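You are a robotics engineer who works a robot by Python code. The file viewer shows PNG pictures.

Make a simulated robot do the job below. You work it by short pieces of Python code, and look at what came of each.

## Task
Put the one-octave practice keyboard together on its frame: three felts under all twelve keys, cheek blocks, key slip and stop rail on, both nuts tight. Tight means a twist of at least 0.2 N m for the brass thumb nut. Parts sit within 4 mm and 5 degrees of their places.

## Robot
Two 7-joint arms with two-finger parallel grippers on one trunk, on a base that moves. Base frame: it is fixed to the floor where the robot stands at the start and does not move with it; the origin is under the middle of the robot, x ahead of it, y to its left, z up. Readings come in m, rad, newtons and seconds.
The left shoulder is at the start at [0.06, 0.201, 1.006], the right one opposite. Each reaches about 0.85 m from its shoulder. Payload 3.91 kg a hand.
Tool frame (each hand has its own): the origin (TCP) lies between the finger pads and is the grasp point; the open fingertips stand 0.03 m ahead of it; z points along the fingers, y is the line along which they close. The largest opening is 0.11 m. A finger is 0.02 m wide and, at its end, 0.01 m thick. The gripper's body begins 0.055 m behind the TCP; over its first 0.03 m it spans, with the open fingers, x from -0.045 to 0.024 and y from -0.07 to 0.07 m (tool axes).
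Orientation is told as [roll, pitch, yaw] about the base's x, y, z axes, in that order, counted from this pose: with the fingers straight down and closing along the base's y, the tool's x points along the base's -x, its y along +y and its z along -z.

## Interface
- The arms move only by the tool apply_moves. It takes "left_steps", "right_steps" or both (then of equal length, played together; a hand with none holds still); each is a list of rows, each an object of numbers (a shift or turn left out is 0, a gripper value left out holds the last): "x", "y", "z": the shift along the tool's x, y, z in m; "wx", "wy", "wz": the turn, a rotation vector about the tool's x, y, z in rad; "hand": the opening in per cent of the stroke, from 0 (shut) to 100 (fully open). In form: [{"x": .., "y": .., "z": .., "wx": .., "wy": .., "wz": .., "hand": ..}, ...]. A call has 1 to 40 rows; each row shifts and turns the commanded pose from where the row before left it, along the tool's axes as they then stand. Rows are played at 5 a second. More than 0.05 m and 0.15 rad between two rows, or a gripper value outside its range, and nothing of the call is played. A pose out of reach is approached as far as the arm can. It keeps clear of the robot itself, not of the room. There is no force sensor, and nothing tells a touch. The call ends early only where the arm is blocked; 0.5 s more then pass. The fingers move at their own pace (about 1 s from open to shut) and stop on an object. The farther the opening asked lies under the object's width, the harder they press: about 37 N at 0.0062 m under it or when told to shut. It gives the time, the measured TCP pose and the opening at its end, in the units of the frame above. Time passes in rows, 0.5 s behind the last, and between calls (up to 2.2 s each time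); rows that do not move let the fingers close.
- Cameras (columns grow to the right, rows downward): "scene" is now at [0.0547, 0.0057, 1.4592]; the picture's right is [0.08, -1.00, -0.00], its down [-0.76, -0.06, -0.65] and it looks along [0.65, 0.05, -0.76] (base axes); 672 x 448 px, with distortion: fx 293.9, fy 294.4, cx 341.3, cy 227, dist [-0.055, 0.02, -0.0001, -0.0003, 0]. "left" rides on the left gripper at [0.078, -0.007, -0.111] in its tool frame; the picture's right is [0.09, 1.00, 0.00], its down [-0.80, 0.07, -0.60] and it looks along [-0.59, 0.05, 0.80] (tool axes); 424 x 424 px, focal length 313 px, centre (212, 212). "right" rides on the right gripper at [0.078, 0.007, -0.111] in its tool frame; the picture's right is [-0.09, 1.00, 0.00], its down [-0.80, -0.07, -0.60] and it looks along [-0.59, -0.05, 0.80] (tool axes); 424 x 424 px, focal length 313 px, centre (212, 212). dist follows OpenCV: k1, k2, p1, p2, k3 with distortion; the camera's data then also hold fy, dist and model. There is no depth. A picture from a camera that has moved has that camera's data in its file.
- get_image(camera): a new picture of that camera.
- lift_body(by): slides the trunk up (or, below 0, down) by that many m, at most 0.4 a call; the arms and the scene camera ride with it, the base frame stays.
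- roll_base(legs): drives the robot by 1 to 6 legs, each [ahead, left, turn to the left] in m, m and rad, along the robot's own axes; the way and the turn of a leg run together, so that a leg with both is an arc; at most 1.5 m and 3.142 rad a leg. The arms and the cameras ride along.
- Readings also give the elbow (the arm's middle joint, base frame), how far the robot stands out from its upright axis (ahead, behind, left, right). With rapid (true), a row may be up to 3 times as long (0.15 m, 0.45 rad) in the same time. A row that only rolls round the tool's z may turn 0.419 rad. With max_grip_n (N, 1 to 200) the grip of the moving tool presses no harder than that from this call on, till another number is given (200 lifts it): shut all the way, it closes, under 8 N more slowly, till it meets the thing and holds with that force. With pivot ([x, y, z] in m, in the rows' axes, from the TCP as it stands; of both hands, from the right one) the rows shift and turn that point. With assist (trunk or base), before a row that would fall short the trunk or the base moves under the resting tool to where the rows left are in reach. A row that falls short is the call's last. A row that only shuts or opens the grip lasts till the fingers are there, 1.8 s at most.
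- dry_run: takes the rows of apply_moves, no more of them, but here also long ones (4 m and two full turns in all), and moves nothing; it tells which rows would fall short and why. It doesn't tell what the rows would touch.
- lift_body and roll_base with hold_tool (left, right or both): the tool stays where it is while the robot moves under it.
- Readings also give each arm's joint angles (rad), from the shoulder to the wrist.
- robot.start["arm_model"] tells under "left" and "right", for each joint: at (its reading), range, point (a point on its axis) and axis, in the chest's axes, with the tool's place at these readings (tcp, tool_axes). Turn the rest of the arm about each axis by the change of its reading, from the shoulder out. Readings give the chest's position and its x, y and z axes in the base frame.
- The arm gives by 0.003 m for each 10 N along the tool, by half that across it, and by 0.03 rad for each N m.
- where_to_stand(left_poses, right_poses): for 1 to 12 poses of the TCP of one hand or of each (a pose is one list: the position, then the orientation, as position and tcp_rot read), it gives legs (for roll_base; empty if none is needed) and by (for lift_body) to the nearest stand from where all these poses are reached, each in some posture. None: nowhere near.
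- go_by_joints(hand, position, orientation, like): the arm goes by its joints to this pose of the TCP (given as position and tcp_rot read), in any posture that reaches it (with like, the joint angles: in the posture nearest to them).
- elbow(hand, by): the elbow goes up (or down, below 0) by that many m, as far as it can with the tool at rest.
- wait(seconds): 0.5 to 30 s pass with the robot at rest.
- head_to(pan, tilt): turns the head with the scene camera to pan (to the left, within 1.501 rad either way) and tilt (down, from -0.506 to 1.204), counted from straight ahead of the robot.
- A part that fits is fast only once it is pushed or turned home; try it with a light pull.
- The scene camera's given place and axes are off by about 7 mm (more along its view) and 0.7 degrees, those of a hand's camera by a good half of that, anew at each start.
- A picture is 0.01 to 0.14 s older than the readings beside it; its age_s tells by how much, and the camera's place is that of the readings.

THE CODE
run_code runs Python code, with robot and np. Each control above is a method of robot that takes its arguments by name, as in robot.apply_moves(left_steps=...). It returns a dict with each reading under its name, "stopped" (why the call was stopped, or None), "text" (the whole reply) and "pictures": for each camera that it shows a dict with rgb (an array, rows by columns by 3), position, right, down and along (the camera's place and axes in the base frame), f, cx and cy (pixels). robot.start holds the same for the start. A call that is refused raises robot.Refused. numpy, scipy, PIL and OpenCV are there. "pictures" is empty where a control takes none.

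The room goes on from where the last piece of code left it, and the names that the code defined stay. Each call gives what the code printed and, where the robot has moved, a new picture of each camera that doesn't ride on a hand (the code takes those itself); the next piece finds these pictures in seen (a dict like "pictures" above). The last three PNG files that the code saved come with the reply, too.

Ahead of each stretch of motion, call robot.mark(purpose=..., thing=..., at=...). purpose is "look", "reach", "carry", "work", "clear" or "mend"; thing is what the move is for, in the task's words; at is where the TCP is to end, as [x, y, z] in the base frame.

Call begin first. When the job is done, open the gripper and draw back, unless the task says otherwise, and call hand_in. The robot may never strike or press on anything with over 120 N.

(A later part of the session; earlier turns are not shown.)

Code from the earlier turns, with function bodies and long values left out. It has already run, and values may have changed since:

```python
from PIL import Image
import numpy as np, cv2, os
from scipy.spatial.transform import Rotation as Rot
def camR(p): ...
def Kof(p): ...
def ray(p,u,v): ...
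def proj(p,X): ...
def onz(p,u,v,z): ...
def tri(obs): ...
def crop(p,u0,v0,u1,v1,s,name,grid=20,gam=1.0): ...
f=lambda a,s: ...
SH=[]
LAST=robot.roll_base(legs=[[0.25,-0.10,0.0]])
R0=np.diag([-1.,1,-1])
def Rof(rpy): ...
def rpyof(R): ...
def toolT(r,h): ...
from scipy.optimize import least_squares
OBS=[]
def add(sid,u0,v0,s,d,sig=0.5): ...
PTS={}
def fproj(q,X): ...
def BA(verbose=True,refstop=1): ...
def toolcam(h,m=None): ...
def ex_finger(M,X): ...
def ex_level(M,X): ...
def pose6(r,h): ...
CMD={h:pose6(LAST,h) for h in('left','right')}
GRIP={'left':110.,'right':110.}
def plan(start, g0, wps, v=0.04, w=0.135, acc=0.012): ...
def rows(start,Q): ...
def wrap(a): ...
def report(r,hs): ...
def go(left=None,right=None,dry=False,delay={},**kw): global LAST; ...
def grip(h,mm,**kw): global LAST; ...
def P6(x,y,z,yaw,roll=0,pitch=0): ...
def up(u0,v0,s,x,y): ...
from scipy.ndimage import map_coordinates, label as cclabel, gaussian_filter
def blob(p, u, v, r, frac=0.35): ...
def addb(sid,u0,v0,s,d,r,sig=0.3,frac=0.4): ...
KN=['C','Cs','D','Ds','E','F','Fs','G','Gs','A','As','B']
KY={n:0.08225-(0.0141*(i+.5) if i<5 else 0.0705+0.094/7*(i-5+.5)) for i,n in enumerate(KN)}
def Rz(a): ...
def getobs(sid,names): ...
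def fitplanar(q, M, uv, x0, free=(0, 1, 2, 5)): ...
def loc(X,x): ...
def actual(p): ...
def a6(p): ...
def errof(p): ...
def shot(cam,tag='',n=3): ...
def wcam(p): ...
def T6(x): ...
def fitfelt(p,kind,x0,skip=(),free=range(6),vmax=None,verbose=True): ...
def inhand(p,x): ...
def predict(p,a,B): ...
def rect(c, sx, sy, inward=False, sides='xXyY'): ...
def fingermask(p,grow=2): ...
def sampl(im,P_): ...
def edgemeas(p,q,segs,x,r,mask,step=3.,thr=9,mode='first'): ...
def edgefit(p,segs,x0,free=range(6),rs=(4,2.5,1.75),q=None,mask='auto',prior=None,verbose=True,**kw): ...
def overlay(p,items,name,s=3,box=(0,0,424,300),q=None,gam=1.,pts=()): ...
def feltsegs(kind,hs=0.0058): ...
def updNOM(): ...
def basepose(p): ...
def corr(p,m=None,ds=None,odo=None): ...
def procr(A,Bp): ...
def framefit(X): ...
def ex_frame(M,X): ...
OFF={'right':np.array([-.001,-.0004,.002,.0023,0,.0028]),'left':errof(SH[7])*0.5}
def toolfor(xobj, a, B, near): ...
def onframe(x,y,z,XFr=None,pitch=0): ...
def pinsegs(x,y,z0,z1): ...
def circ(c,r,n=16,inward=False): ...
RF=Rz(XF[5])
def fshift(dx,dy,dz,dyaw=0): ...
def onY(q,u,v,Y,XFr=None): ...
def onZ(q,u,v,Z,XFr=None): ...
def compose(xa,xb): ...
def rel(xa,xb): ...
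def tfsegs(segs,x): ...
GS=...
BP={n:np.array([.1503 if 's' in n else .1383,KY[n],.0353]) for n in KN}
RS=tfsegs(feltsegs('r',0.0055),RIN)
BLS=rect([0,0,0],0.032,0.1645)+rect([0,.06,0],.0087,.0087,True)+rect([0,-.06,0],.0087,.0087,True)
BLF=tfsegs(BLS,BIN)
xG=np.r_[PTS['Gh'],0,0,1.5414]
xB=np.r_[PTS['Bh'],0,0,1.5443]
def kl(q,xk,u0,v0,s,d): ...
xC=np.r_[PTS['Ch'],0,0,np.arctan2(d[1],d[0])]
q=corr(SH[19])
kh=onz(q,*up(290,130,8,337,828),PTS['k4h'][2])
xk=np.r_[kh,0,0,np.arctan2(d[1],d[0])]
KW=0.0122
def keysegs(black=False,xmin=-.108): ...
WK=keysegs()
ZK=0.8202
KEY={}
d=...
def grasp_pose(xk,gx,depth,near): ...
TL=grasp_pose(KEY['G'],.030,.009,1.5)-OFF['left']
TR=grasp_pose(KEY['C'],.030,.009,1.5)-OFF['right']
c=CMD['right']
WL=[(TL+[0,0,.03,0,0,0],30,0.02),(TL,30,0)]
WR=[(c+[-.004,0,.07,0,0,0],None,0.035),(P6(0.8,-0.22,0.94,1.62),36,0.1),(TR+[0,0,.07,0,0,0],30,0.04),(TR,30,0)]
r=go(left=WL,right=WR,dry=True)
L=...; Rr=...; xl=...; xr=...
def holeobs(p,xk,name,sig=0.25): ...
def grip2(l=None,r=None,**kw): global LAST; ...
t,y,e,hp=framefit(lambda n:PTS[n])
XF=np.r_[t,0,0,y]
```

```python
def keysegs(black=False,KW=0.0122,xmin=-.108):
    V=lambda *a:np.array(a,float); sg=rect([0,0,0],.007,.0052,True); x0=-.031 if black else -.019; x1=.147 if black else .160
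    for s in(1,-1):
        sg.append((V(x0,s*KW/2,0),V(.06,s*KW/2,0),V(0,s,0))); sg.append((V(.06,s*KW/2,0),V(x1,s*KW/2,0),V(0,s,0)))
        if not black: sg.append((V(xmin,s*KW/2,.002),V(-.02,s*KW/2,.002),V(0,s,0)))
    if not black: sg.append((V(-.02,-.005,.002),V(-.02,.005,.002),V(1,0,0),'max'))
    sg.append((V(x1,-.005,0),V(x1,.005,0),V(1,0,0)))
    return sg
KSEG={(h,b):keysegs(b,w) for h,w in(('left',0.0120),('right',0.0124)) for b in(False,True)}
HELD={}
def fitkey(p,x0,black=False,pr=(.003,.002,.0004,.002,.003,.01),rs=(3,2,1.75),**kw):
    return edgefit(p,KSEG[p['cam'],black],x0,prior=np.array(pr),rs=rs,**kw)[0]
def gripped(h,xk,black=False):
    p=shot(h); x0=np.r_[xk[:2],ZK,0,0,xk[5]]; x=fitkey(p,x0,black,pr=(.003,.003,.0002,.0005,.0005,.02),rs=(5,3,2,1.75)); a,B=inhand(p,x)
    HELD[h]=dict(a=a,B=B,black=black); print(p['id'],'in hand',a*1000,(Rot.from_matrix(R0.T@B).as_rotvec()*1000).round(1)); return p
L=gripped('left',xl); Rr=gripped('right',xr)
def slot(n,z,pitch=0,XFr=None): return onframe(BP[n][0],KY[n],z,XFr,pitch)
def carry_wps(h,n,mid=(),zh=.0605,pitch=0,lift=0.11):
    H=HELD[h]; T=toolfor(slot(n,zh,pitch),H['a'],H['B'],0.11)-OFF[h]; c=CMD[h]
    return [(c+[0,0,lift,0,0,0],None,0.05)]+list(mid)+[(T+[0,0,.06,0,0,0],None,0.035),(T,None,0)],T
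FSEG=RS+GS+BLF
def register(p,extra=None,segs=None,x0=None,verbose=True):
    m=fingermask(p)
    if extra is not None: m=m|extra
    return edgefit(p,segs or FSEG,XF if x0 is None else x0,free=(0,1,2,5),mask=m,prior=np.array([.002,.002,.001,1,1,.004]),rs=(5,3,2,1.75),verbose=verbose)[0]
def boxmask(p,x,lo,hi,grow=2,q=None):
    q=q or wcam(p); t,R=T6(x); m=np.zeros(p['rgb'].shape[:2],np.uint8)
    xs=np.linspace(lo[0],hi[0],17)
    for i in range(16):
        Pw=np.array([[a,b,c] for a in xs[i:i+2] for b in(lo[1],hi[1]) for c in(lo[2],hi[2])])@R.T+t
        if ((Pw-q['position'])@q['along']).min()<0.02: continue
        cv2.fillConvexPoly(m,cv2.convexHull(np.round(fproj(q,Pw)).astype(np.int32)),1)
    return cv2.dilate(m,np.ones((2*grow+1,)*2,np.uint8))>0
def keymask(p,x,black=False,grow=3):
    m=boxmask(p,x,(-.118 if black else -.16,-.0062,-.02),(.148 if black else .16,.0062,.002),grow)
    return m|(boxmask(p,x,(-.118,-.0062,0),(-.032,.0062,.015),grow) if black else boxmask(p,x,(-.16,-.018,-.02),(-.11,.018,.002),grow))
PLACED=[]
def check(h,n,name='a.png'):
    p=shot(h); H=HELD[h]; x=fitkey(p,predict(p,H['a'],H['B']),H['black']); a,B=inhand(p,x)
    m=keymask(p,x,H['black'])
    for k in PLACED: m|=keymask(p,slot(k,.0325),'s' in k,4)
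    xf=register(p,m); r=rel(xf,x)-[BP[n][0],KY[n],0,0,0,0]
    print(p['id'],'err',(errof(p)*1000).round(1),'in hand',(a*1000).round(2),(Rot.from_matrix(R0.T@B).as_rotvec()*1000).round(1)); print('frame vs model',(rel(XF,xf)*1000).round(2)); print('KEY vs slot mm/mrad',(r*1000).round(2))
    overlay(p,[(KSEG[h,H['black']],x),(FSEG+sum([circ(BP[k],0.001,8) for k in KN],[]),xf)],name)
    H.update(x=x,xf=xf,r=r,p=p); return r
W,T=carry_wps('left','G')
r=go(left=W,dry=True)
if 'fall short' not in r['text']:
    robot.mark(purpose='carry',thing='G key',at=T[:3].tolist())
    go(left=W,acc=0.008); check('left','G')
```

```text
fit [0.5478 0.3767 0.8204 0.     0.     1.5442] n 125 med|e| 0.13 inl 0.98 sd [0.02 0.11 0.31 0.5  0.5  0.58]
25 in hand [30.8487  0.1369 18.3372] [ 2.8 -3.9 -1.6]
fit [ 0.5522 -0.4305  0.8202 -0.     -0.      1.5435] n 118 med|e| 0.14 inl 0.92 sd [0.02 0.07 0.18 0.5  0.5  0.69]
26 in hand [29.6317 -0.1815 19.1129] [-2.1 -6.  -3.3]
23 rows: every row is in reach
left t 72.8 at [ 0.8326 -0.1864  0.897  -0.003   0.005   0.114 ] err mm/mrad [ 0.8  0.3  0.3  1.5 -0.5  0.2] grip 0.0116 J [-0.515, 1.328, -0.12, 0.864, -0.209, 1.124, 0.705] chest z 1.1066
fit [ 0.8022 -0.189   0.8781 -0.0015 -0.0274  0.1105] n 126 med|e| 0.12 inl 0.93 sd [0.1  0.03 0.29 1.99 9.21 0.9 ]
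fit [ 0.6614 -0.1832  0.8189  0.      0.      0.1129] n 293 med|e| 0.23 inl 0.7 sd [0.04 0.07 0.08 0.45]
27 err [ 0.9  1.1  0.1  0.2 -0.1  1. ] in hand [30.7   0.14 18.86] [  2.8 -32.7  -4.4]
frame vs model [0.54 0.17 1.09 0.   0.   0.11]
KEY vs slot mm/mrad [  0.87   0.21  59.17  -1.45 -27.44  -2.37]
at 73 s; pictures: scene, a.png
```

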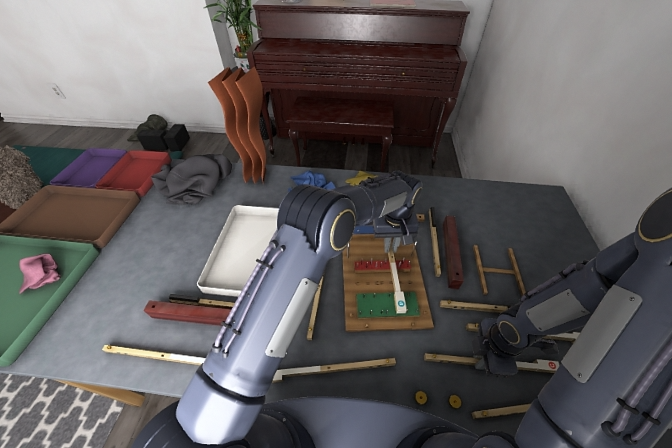

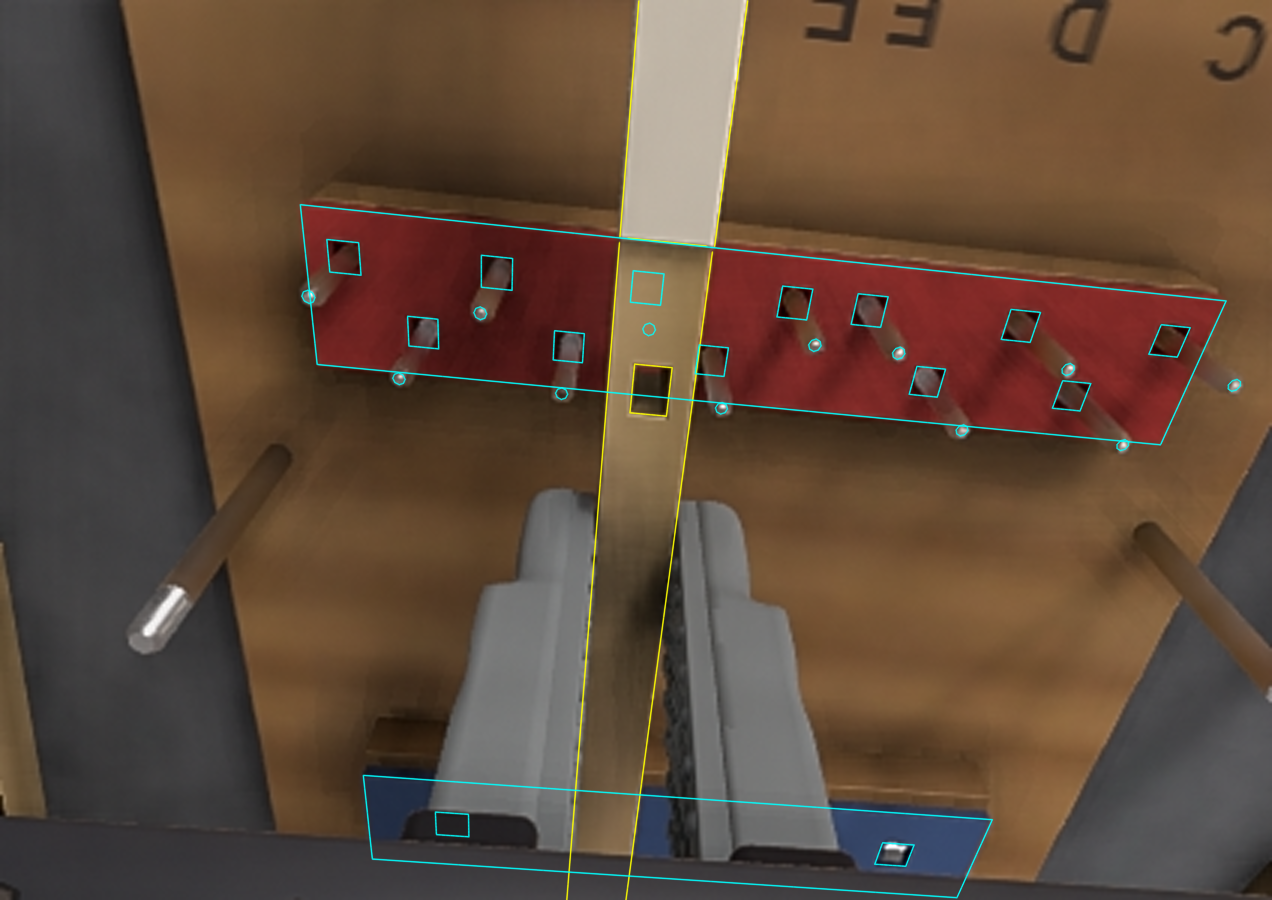

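```python
H=HELD['left']; p27=H['p']
for p,x0 in((SH[25],predict(SH[25],H['a'],H['B'])),(p27,H['x'])):
    x,_=edgefit(p,KSEG['left',False],x0,free=(0,1,2,4,5),rs=(2,1.75)); a,B=inhand(p,x); print((a*1000).round(2),(Rot.from_matrix(R0.T@B).as_rotvec()*1000).round(1))
S=shot('scene')
def headsegs(n):
    i='CDEFGAB'.index(n); yc=0.08225-0.0235*(i+.5)-KY[n]
    return rect([-.135,yc,.002],.05,.0223)
x0=predict(p27,H['a'],H['B'])
overlay(S,[(headsegs('G')+WK,H['x']),(headsegs('G'),x0),(GS,XF)],'a.png',s=14,box=(375,255,430,325))
A_=[cv2.resize(p['rgb'][0:170,190:270],None,fx=6,fy=6,interpolation=cv2.INTER_CUBIC) for p in(SH[25],p27)]
Image.fromarray(np.hstack(A_)).save('b.png')
```

```text
fit [0.5478 0.3766 0.8206 0.     0.0031 1.5443] n 125 med|e| 0.13 inl 0.98 sd [0.02 0.11 0.31 9.1  0.85]
[30.92  0.13 18.14] [ 2.8 -0.8 -1.4]
fit [ 0.8022 -0.189   0.878  -0.0015 -0.0299  0.1104] n 126 med|e| 0.11 inl 0.93 sd [0.1  0.03 0.29 9.24 0.9 ]
[30.66  0.14 18.94] [  2.8 -35.2  -4.5]
at 73 s; pictures: a.png, b.png
```

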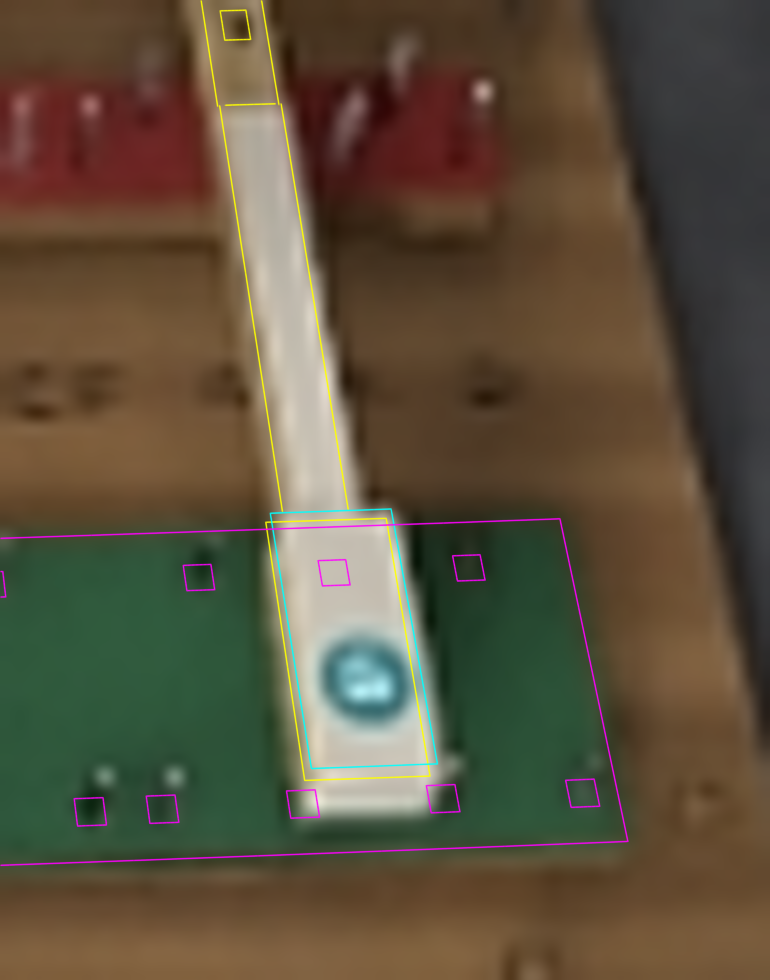

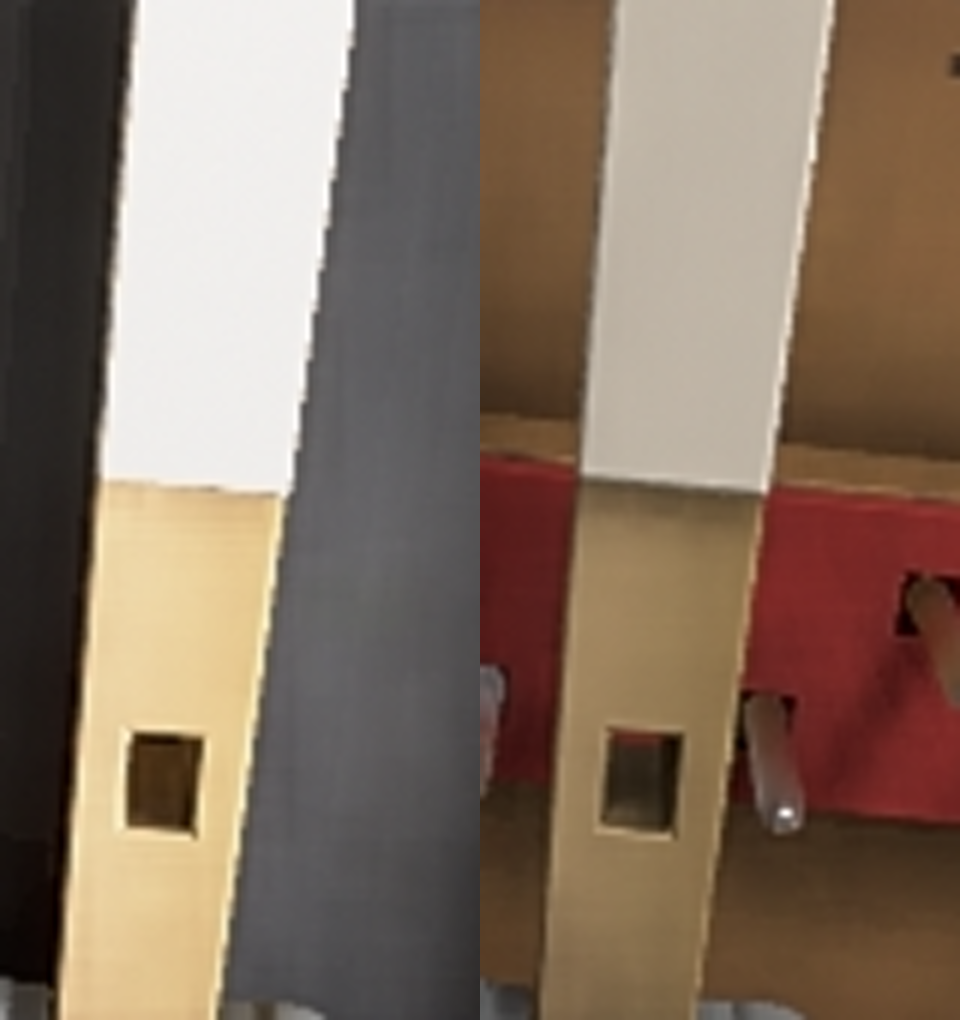

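```python
BIN=np.array([.2803,-.0003,.0125,0,0,0]); BLF=tfsegs(BLS,BIN); FSEG=RS+GS
def check(h,n,name='a.png'):
    p=shot(h); H=HELD[h]; x=edgefit(p,KSEG[h,H['black']],predict(p,H['a'],H['B']),free=(0,1,5),rs=(3,2,1.75),verbose=False)[0]; a,B=inhand(p,x)
    m=keymask(p,x,H['black'])
    for k in PLACED: m|=keymask(p,slot(k,.0325),'s' in k,4)
    xf=register(p,m); r=rel(xf,x)-[BP[n][0],KY[n],0,0,0,0]
    print(p['id'],'err',(errof(p)*1000).round(1),'in hand',(a*1000).round(2),(Rot.from_matrix(R0.T@B).as_rotvec()*1000).round(1)); print('frame vs model',(rel(XF,xf)*1000).round(2)); print('KEY vs slot mm/mrad',(r*1000).round(2))
    if name: overlay(p,[(KSEG[h,H['black']],x),(FSEG+BLF+sum([circ(BP[k],0.001,8) for k in KN],[]),xf)],name)
    H.update(x=x,xf=xf,r=r,p=p); return r
def descend(h,z,gain=1.,rot=True,pitch=0.,v=0.005,dx=0.):
    # shift the held key so that its hole comes to the slot at top height z
    H=HELD[h]; r=H['r']; c=CMD[h]; tc=np.array(c[:3]); Rc=Rof(c[3:]); hole=tc+Rc@H['a']
    w=RF@np.array([-r[3]*rot,(pitch-r[4])*rot,-r[5]]); dR=Rot.from_rotvec(w).as_matrix(); R2=dR@Rc; e=rpyof(R2); e[2]=c[5]+wrap(e[2]-c[5])
    # the hole's mouth at the key's underside is what must meet the pin
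    t2=hole+RF@np.array([dx-r[0]*gain,-r[1]*gain,z-r[2]])-R2@H['a']; T=np.r_[t2,e]; dz=c[2]-T[2]
    W=[(T+[0,0,dz-.003,0,0,0],None,0.002),(T,None,0)] if dz>0.006 else [(T,None,0)]
    return go(**{h:W},v=v,acc=0.002)
check('left','G',None)
robot.mark(purpose='carry',thing='G key',at=(CMD['left'][:3]-[0,0,.027]).tolist())
descend('left',.041); check('left','G')
```

```text
fit [ 0.6614 -0.1834  0.8189  0.      0.      0.1143] n 251 med|e| 0.23 inl 0.7 sd [0.04 0.08 0.08 0.53]
29 err [ 0.9  1.1  0.1  0.2 -0.1  1. ] in hand [30.97  0.13 18.34] [ 2.8 -3.9 -2.1]
frame vs model [ 0.53 -0.02  1.01  0.    0.    1.51]
KEY vs slot mm/mrad [ 0.59  0.2  59.77 -1.43  1.41 -1.62]
left t 74.3 at [ 0.8303 -0.1852  0.8783 -0.003   0.005   0.117 ] err mm/mrad [-0.9  1.7  0.3  0.   1.   1.5] grip 0.0116 J [-0.508, 1.354, -0.122, 0.873, -0.209, 1.089, 0.707] chest z 1.1066
fit [ 0.661  -0.1839  0.8183  0.      0.      0.1158] n 261 med|e| 0.23 inl 0.7 sd [0.04 0.07 0.07 0.47]
30 err [-0.6  1.5  0.4 -0.9  0.9  1.1] in hand [30.98  0.09 18.34] [ 2.8 -3.9 -2. ]
frame vs model [ 0.02 -0.49  0.47  0.    0.    2.99]
KEY vs slot mm/mrad [-1.03  0.73 41.83 -1.08  1.   -1.24]
at 74 s; pictures: scene, a.png
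```

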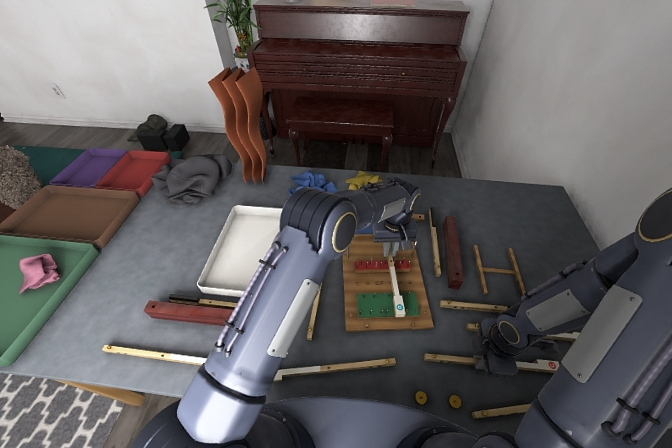

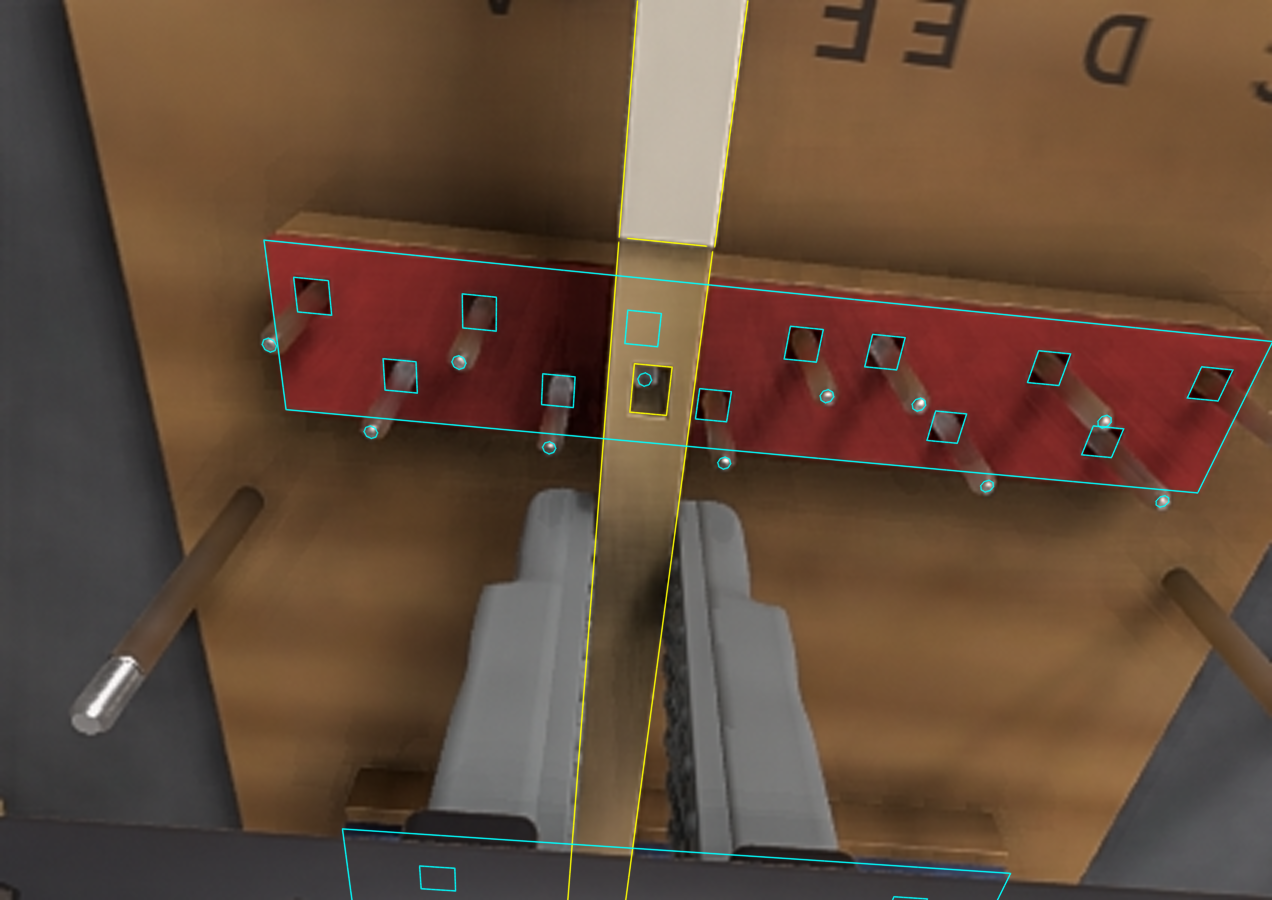

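```python
robot.mark(purpose='carry',thing='G key',at=(CMD['left'][:3]-[0,0,.009]).tolist())
descend('left',.0328,v=0.003); check('left','G')
S=shot('scene'); overlay(S,[(headsegs('G')+WK,slot('G',.0325)),(GS,XF)],'b.png',s=12,box=(375,255,430,325))
```

```text
left t 75.7 at [ 0.8317 -0.1861  0.8698 -0.003   0.005   0.117 ] err mm/mrad [-0.6  1.4  0.8 -1.   2.   0.3] grip 0.0116 J [-0.503, 1.374, -0.122, 0.86, -0.211, 1.079, 0.705] chest z 1.1066
fit [ 0.661  -0.1842  0.8191  0.      0.      0.1152] n 260 med|e| 0.21 inl 0.69 sd [0.03 0.07 0.06 0.49]
31 err [-0.2  1.8  0.7 -2.2  2.3 -0.1] in hand [30.99  0.07 18.34] [ 2.8 -3.9 -1.9]
frame vs model [-0.03 -0.77  1.21  0.    0.    2.38]
KEY vs slot mm/mrad [ 0.44  0.64 32.48 -1.27  1.43 -0.43]
at 76 s; pictures: scene, a.png, b.png
```

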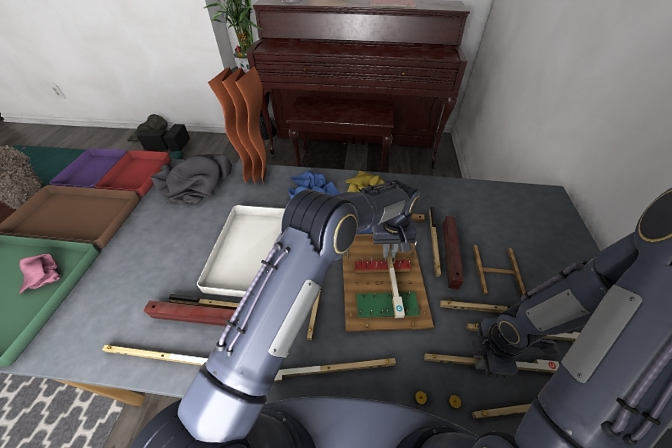

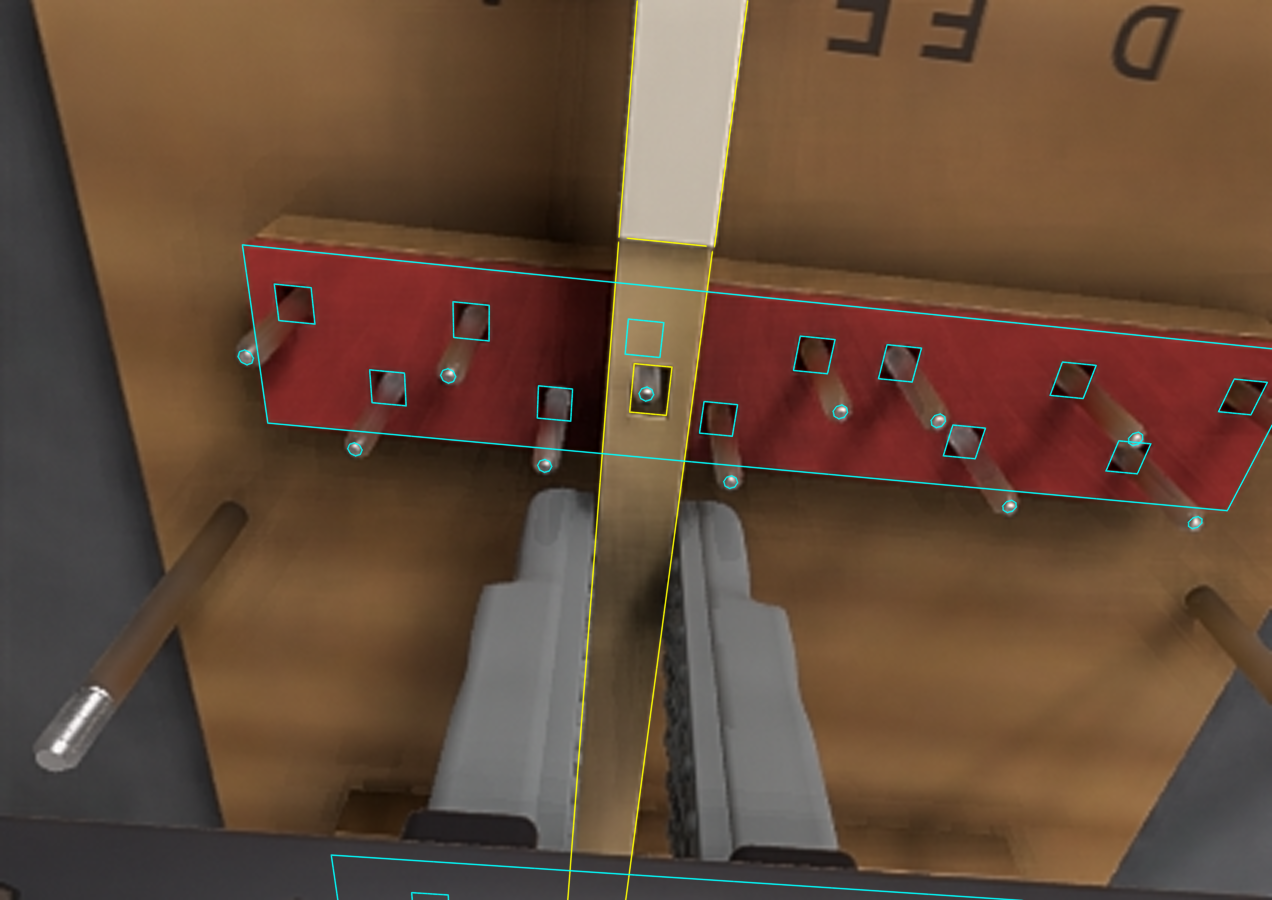

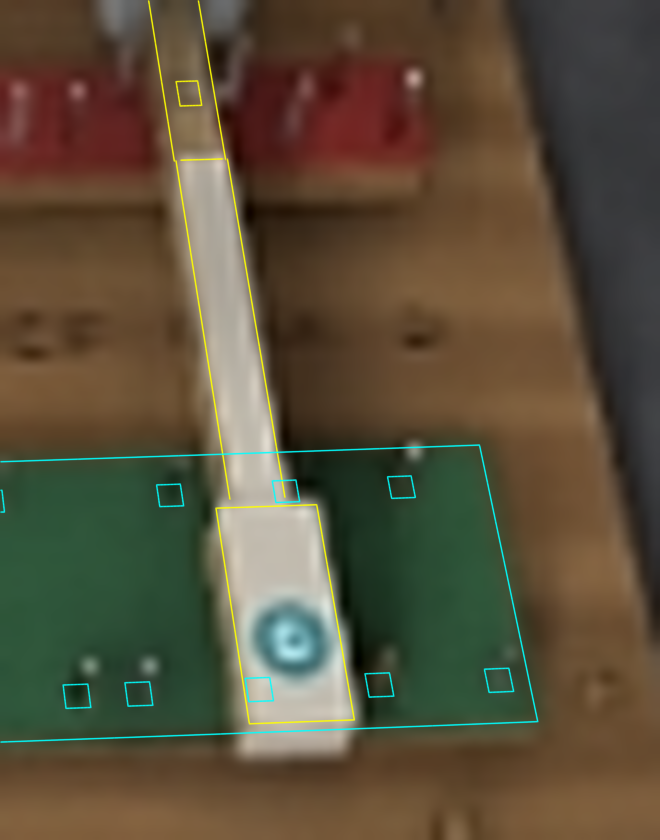

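```python
def rest(h,n,name='a.png'):
    p=shot(h); H=HELD[h]; blk='s' in n
    m=keymask(p,slot(n,.0325),blk)
    for k in PLACED: m|=keymask(p,slot(k,.0325),'s' in k,4)
    xf=register(p,m,verbose=False)
    x=edgefit(p,KSEG[h,blk],slot(n,.0325,XFr=xf),free=(0,1,2,5),rs=(3,2,1.75),prior=np.array([.002,.002,.003,1,1,.01]))[0]
    print(p['id'],'REST vs slot',((rel(xf,x)-[BP[n][0],KY[n],0,0,0,0])*1000).round(2))
    if name: overlay(p,[(KSEG[h,blk],slot(n,.0325,XFr=xf)),(sum([circ(BP[k],0.001,8) for k in KN],[]),xf)],name)
    if n not in PLACED: PLACED.append(n)
    return p
robot.mark(purpose='clear',thing='G key',at=CMD['left'][:3].tolist())
grip('left',20); p=rest('left','G')
q=wcam(p); xf=HELD['left']['xf']
print('stud R base',onZ(q,*up(0,0,3,232,516),-.0053,xf)*1000,'top',onY(q,*up(0,0,3,55,755),-.0985,xf)*1000)
q=wcam(SH[29]); 
for sid,pts in((27,dict(stRb=(278,458),stR=(144,641),stLb=(1148,533))),(30,dict(stRb=(249,500),stR=(90,719),stLb=(1178,581))),(31,dict(stRb=(232,516),stR=(55,755),stLb=(1200,601)))):
    q=wcam(SH[sid]); print(sid,onZ(q,*up(0,0,3,*pts['stRb']),-.0048)*1000,onZ(q,*up(0,0,3,*pts['stLb']),-.0048)*1000,onY(q,*up(0,0,3,*pts['stR']),-.0985)*1000)
```

```text
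left t 76.4 at [ 0.8317 -0.1861  0.87   -0.001   0.005   0.117 ] err mm/mrad [-0.6  1.4  1.   1.   2.   0.3] grip 0.0204 J [-0.503, 1.374, -0.122, 0.859, -0.211, 1.082, 0.705] chest z 1.1066
fit [ 0.8011 -0.1895  0.8504  0.      0.      0.1162] n 191 med|e| 0.16 inl 0.91 sd [0.09 0.03 0.32 0.47]
33 REST vs slot [ 0.22  0.54 31.19  0.    0.    1.09]
stud R base [186.808  -98.9843  -5.3   ] top [185.8784 -98.5     64.266 ]
27 [188.1449 -99.1065  -4.8   ] [187.9774 100.1798  -4.8   ] [187.2564 -98.5     65.1638]
30 [186.9919 -98.954   -4.8   ] [187.2778  99.701   -4.8   ] [186.3621 -98.5     64.6056]
31 [187.4391 -99.6921  -4.8   ] [188.0601  99.6201  -4.8   ] [185.6767 -98.5     65.8136]
at 76 s; pictures: scene, a.png
```

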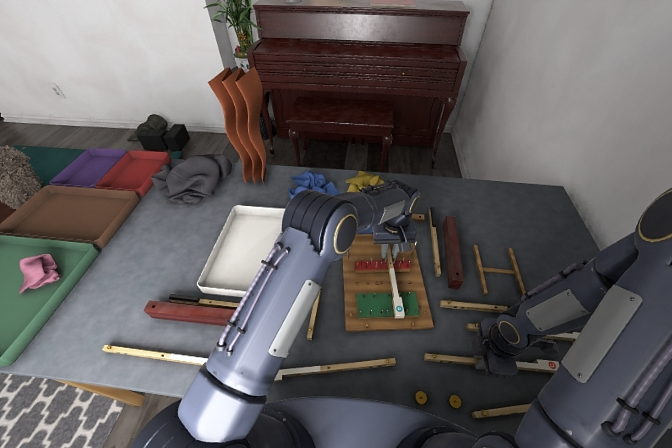

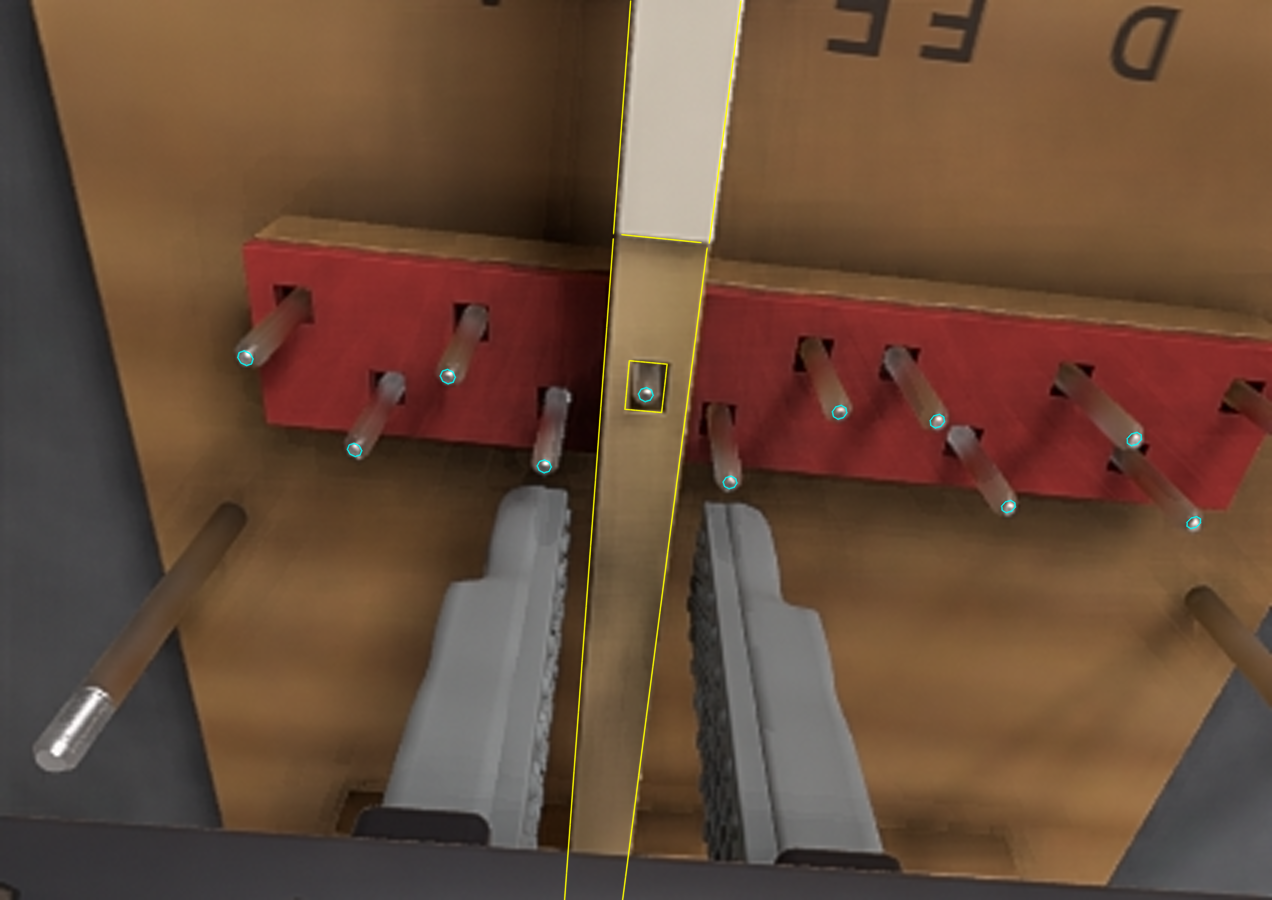

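```python
OFF['left']=np.array([-.0006,.0012,.0001,0,0,.001])
def pick_wps(h,xk,near,gx=.030,depth=.009,mid=(),op=30,rise=0.075):
    T=grasp_pose(xk,gx,depth,near)-OFF[h]; c=CMD[h]
    return [(c+[0,0,rise,0,0,0],None,0.03)]+list(mid)+[(T+[0,0,.075,0,0,0],op,0.04),(T,op,0)],T
def sep(WL,WR,delay={},**pk):
    Q={h:plan(CMD[h],GRIP[h],w,**pk) for h,w in(('left',WL),('right',WR))}
    for h in Q:
        if delay.get(h): Q[h]=np.vstack([np.tile(np.r_[CMD[h],GRIP[h]],(delay[h],1)),Q[h]])
    n=max(map(len,Q.values())); Q={h:np.vstack([q]+[q[-1:]]*(n-len(q))) for h,q in Q.items()}
    d=np.linalg.norm(Q['left'][:,:2]-Q['right'][:,:2],axis=1); print('least hand distance',d.min().round(3),'row',d.argmin(),'of',n); return d.min()
def look_pre(h,k,black=False,name=None):
    p=shot(h); x=edgefit(p,KSEG[h,black],KEY[k],free=(0,1,5),rs=(8,4,2.5,1.75),prior=np.array([.004,.004,.001,1,1,.02]))[0]; a,B=inhand(p,x); KEY[k]=x
    print(p['id'],k,'err',(errof(p)*1000).round(1),'between fingers',(a*1000).round(1),(Rot.from_matrix(R0.T@B).as_rotvec()*1000).round(1))
    overlay(p,[(KSEG[h,black],x)],name or h[0]+'.png',s=2); return p
WL,TL=pick_wps('left',KEY['B'],1.5); WR,TR=carry_wps('right','C')
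d=sep(WL,WR,{'right':3},acc=0.008); r=go(left=WL,right=WR,dry=True,delay={'right':3},acc=0.008)
if 'fall short' not in r['text'] and d>0.28:
    robot.mark(purpose='carry',thing='C key (right hand); left hand reaches for the B key',at=TR[:3].tolist())
    go(left=WL,right=WR,delay={'right':3},acc=0.008)
    look_pre('left','B'); check('right','C')
```

```text
least hand distance 0.352 row 0 of 25
25 rows: every row is in reach
left t 82.5 at [ 0.5035  0.3983  0.8363 -0.003   0.001   1.545 ] err mm/mrad [ 0.4  1.  -1.8 -3.   1.   2. ] grip 0.0294 J [0.661, 0.564, -0.45, 1.977, 0.166, 0.346, 0.387] chest z 1.1049
right t 82.5 at [ 0.819  -0.087   0.8977 -0.003   0.003   0.122 ] err mm/mrad [-1.6  2.9  2.9 -4.1 -3.   8. ] grip 0.0114 J [-0.44, 1.178, -0.106, 1.121, -0.267, 1.0, 0.429] chest z 1.1049
fit [0.5026 0.3672 0.8202 0.     0.     1.5445] n 192 med|e| 0.13 inl 0.97 sd [0.01 0.05 0.4 ]
34 B err [ 0.1  0.8 -1.7 -4.2  0.7  1.8] between fingers [30.9 -0.  16.2] [ 4.2 -0.7 -0.4]
fit [ 0.6616 -0.1848  0.8182  0.      0.      0.1146] n 133 med|e| 0.26 inl 0.65 sd [0.14 0.26 0.31 1.76]
35 err [-1.5  2.7  2.9 -4.1 -2.9  7.6] in hand [29.81 -0.13 19.11] [-2.1 -6.  -0.6]
frame vs model [ 0.55 -1.4   0.36  0.    0.    1.85]
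KEY vs slot mm/mrad [-0.56  3.36 60.44 -5.06 -2.93  6.41]
at 83 s; pictures: scene, l.png, a.png
```

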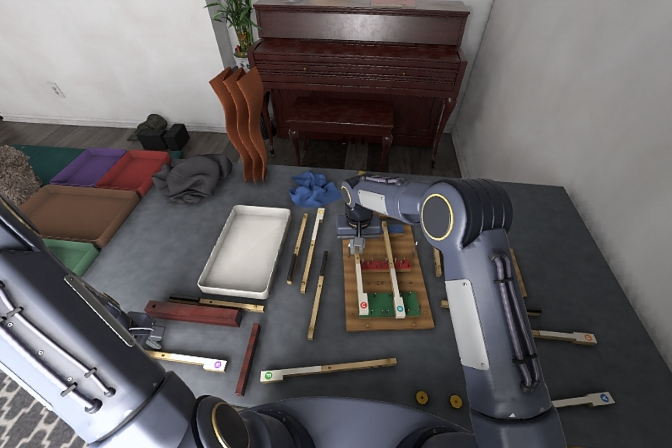

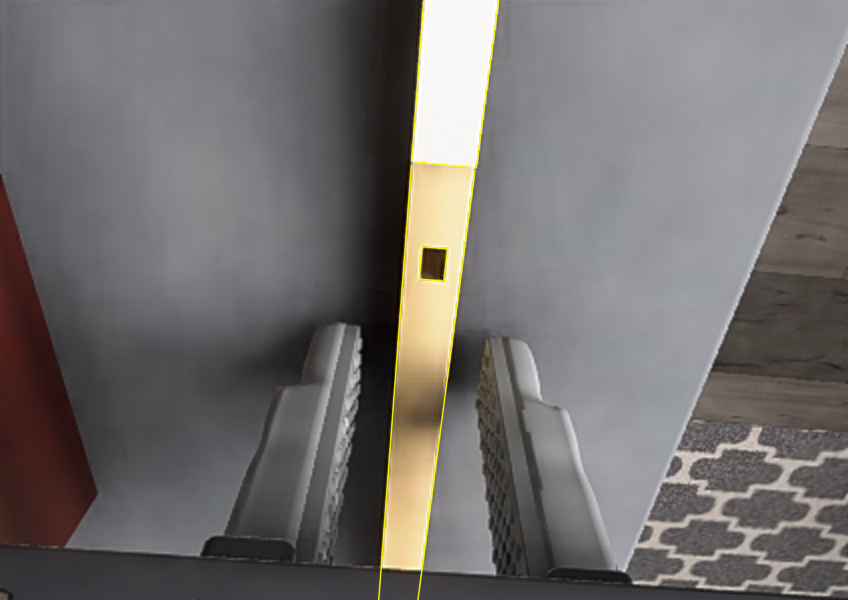

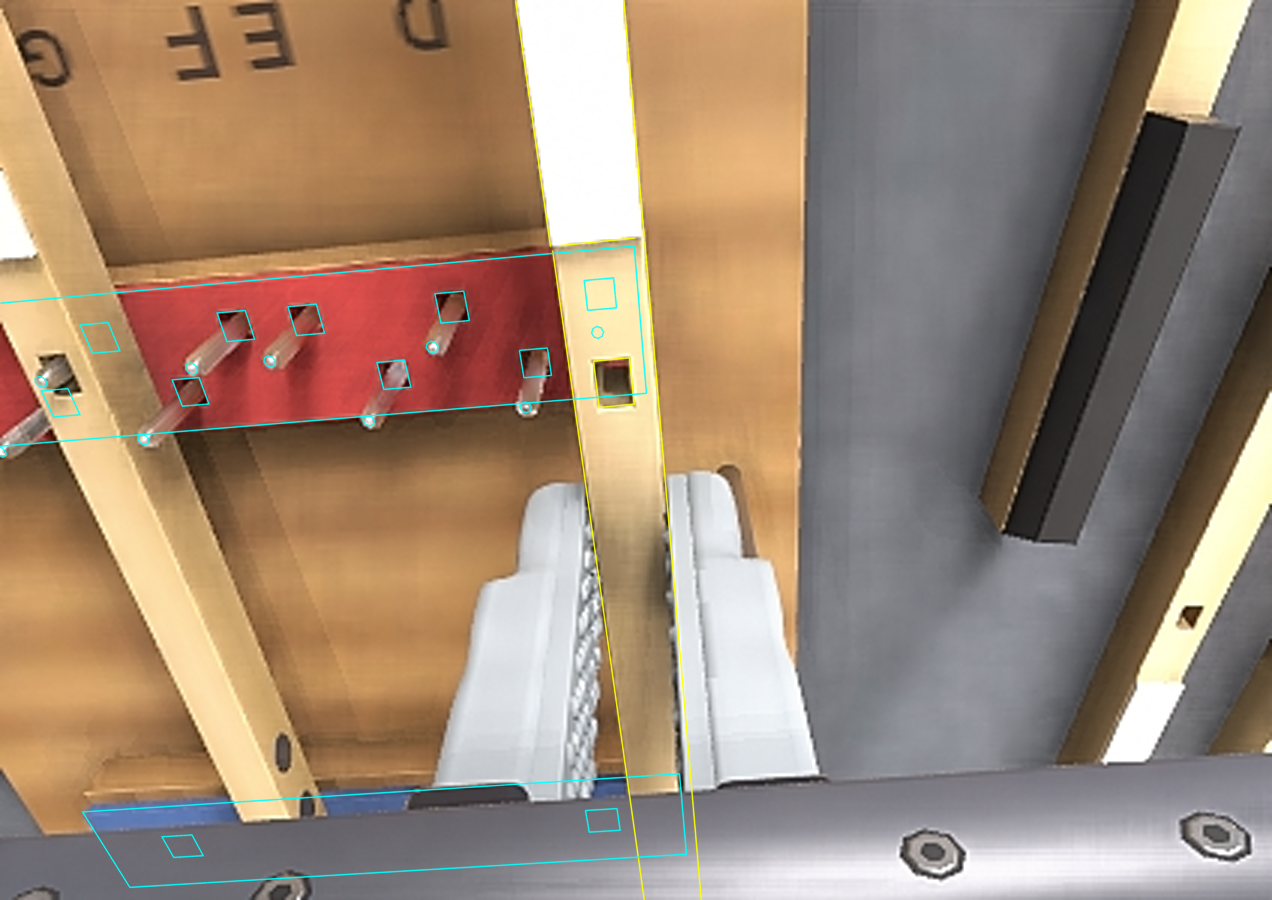

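```python
def tipmeas(p,q,pts,x,mask,r=3):
    im=p['rgb'].astype(float); g=im[:,:,2]*1.0+0.3*im[:,:,1]-0.3*im[:,:,0]; t,R=T6(x); out=[]
    for Pm in pts:
        Pw=R@Pm+t
        if (Pw-q['position'])@q['along']<0.03: continue
        u,v=fproj(q,Pw)[0]; ui,vi=int(round(u)),int(round(v))
        if not(r+3<ui<420-r and r+3<vi<420-r) or mask[vi,ui]: continue
        w=gaussian_filter(g[vi-r-3:vi+r+4,ui-r-3:ui+r+4],0.7); c=w[3:-3,3:-3]; iy,ix=np.unravel_index(c.argmax(),c.shape)
        if iy in(0,2*r) or ix in(0,2*r): continue
        l=w[iy:iy+7,ix:ix+7]; ring=np.r_[l[0],l[-1],l[:,0],l[:,-1]]; pk=l[3,3]
        if pk-np.percentile(ring,85)<18: continue
        ww=np.maximum(l-(pk+np.percentile(ring,85))/2,0); ys,xs=np.mgrid[-3:4,-3:4]
        out.append((Pm,np.array([ui-r+ix+(ww*xs).sum()/ww.sum(),vi-r+iy+(ww*ys).sum()/ww.sum()])))
    return out
V=lambda *a:np.array(a,float)
BOARD=[(V(a,s*.1152,-.005),V(b,s*.1152,-.005),V(0,s,0),'max') for s in(1,-1) for a,b in((-.04,.07),(.07,.17),(.17,.31))]
TIPS=[BP[k] for k in KN]
def register(p,extra=None,segs=None,x0=None,verbose=True,tipmask=None,tips=None):
    q=wcam(p); fm=fingermask(p); m=fm if extra is None else fm|extra; tm=fm if tipmask is None else fm|tipmask
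    x0=XF.copy() if x0 is None else x0; x=x0.copy(); free=[0,1,2,5]; pr=np.array([.002,.002,.0008,.002])
    for r in(5,3,2,1.75):
        e=edgemeas(p,q,segs or FSEG+BOARD,x,r,m); tp=tipmeas(p,q,tips or TIPS,x,tm,4 if r>3 else 2)
        Pm=np.array([a[0] for a in e]).reshape(-1,3);U=np.array([a[1] for a in e]).reshape(-1,2);N=np.array([a[2] for a in e]).reshape(-1,2)
        Tm=np.array([a[0] for a in tp]).reshape(-1,3);TU=np.array([a[1] for a in tp]).reshape(-1,2); fs=0.35 if r<3 else 0.9
        rob=lambda z:np.sign(z)*fs*np.sqrt(np.log1p((z/fs)**2))
        def res(a):
            y=x.copy();y[free]=a;t,R=T6(y)
            return np.r_[rob(((fproj(q,Pm@R.T+t)-U)*N).sum(1)) if len(e) else [],3*rob((fproj(q,Tm@R.T+t)-TU).ravel()) if len(tp) else [],0.7*(a-x0[free])/pr]
        s=least_squares(res,x[free],x_scale=.001); x[free]=s.x
    if verbose: print('reg n',len(e),'tips',len(tp),'med',np.median(np.abs(s.fun[:len(e)])).round(2),'tip rms',(np.sqrt((s.fun[len(e):-4]**2).mean())/3).round(2) if len(tp) else None,'sd',(np.sqrt(np.diag(np.linalg.pinv(s.jac.T@s.jac)))*500).round(2))
    return x
def check(h,n,name='a.png',p=None):
    p=p or shot(h); H=HELD[h]; x=edgefit(p,KSEG[h,H['black']],predict(p,H['a'],H['B']),free=(0,1,5),rs=(3,2,1.75),verbose=False)[0]; a,B=inhand(p,x)
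    m0=keymask(p,x,H['black']); m=m0.copy()
    for k in PLACED: m|=keymask(p,slot(k,.0325),'s' in k,4)
    xf=register(p,m,tipmask=m0); r=rel(xf,x)-[BP[n][0],KY[n],0,0,0,0]
    print(p['id'],'err',(errof(p)*1000).round(1),'in hand',(a*1000).round(2),(Rot.from_matrix(R0.T@B).as_rotvec()*1000).round(1)); print('frame vs model',(rel(XF,xf)*1000).round(2)); print('KEY vs slot mm/mrad',(r*1000).round(2))
    if name: overlay(p,[(KSEG[h,H['black']],x),(FSEG+BOARD+sum([circ(BP[k],0.001,8) for k in KN],[]),xf)],name)
    H.update(x=x,xf=xf,r=r,p=p); return r
for sid in(27,30,31):
    p=SH[sid]; m0=keymask(p,predict(p,HELD['left']['a'],HELD['left']['B'])); print(sid,(rel(XF,register(p,m0,tipmask=m0))*1000).round(2), (rel(XF,register(p,m0,tipmask=m0,segs=FSEG,verbose=False))*1000).round(2))
check('right','C',p=SH[35])
```

```text
reg n 398 tips 10 med 0.24 tip rms 0.22 sd [0.03 0.06 0.05 0.33]
27 [ 0.6   0.79  0.48  0.    0.   -2.14] [ 0.41  0.53  1.09  0.    0.   -1.17]
reg n 388 tips 10 med 0.27 tip rms 0.2 sd [0.03 0.06 0.05 0.35]
30 [-0.    0.41 -0.09  0.    0.   -1.  ] [-0.15  0.2   0.31  0.    0.   -0.11]
reg n 372 tips 10 med 0.29 tip rms 0.22 sd [0.03 0.06 0.04 0.36]
31 [-0.02  0.07  0.63  0.    0.   -1.34] [-0.19 -0.12  1.06  0.    0.   -0.86]
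reg n 203 tips 6 med 0.25 tip rms 0.26 sd [0.05 0.11 0.09 0.79]
35 err [-1.5  2.7  2.9 -4.1 -2.9  7.6] in hand [29.81 -0.13 19.11] [-2.1 -6.  -0.6]
frame vs model [ 0.58 -0.8  -0.19  0.    0.   -1.26]
KEY vs slot mm/mrad [-0.83  3.19 60.99 -5.06 -2.93  9.51]
at 83 s; pictures: a.png
```

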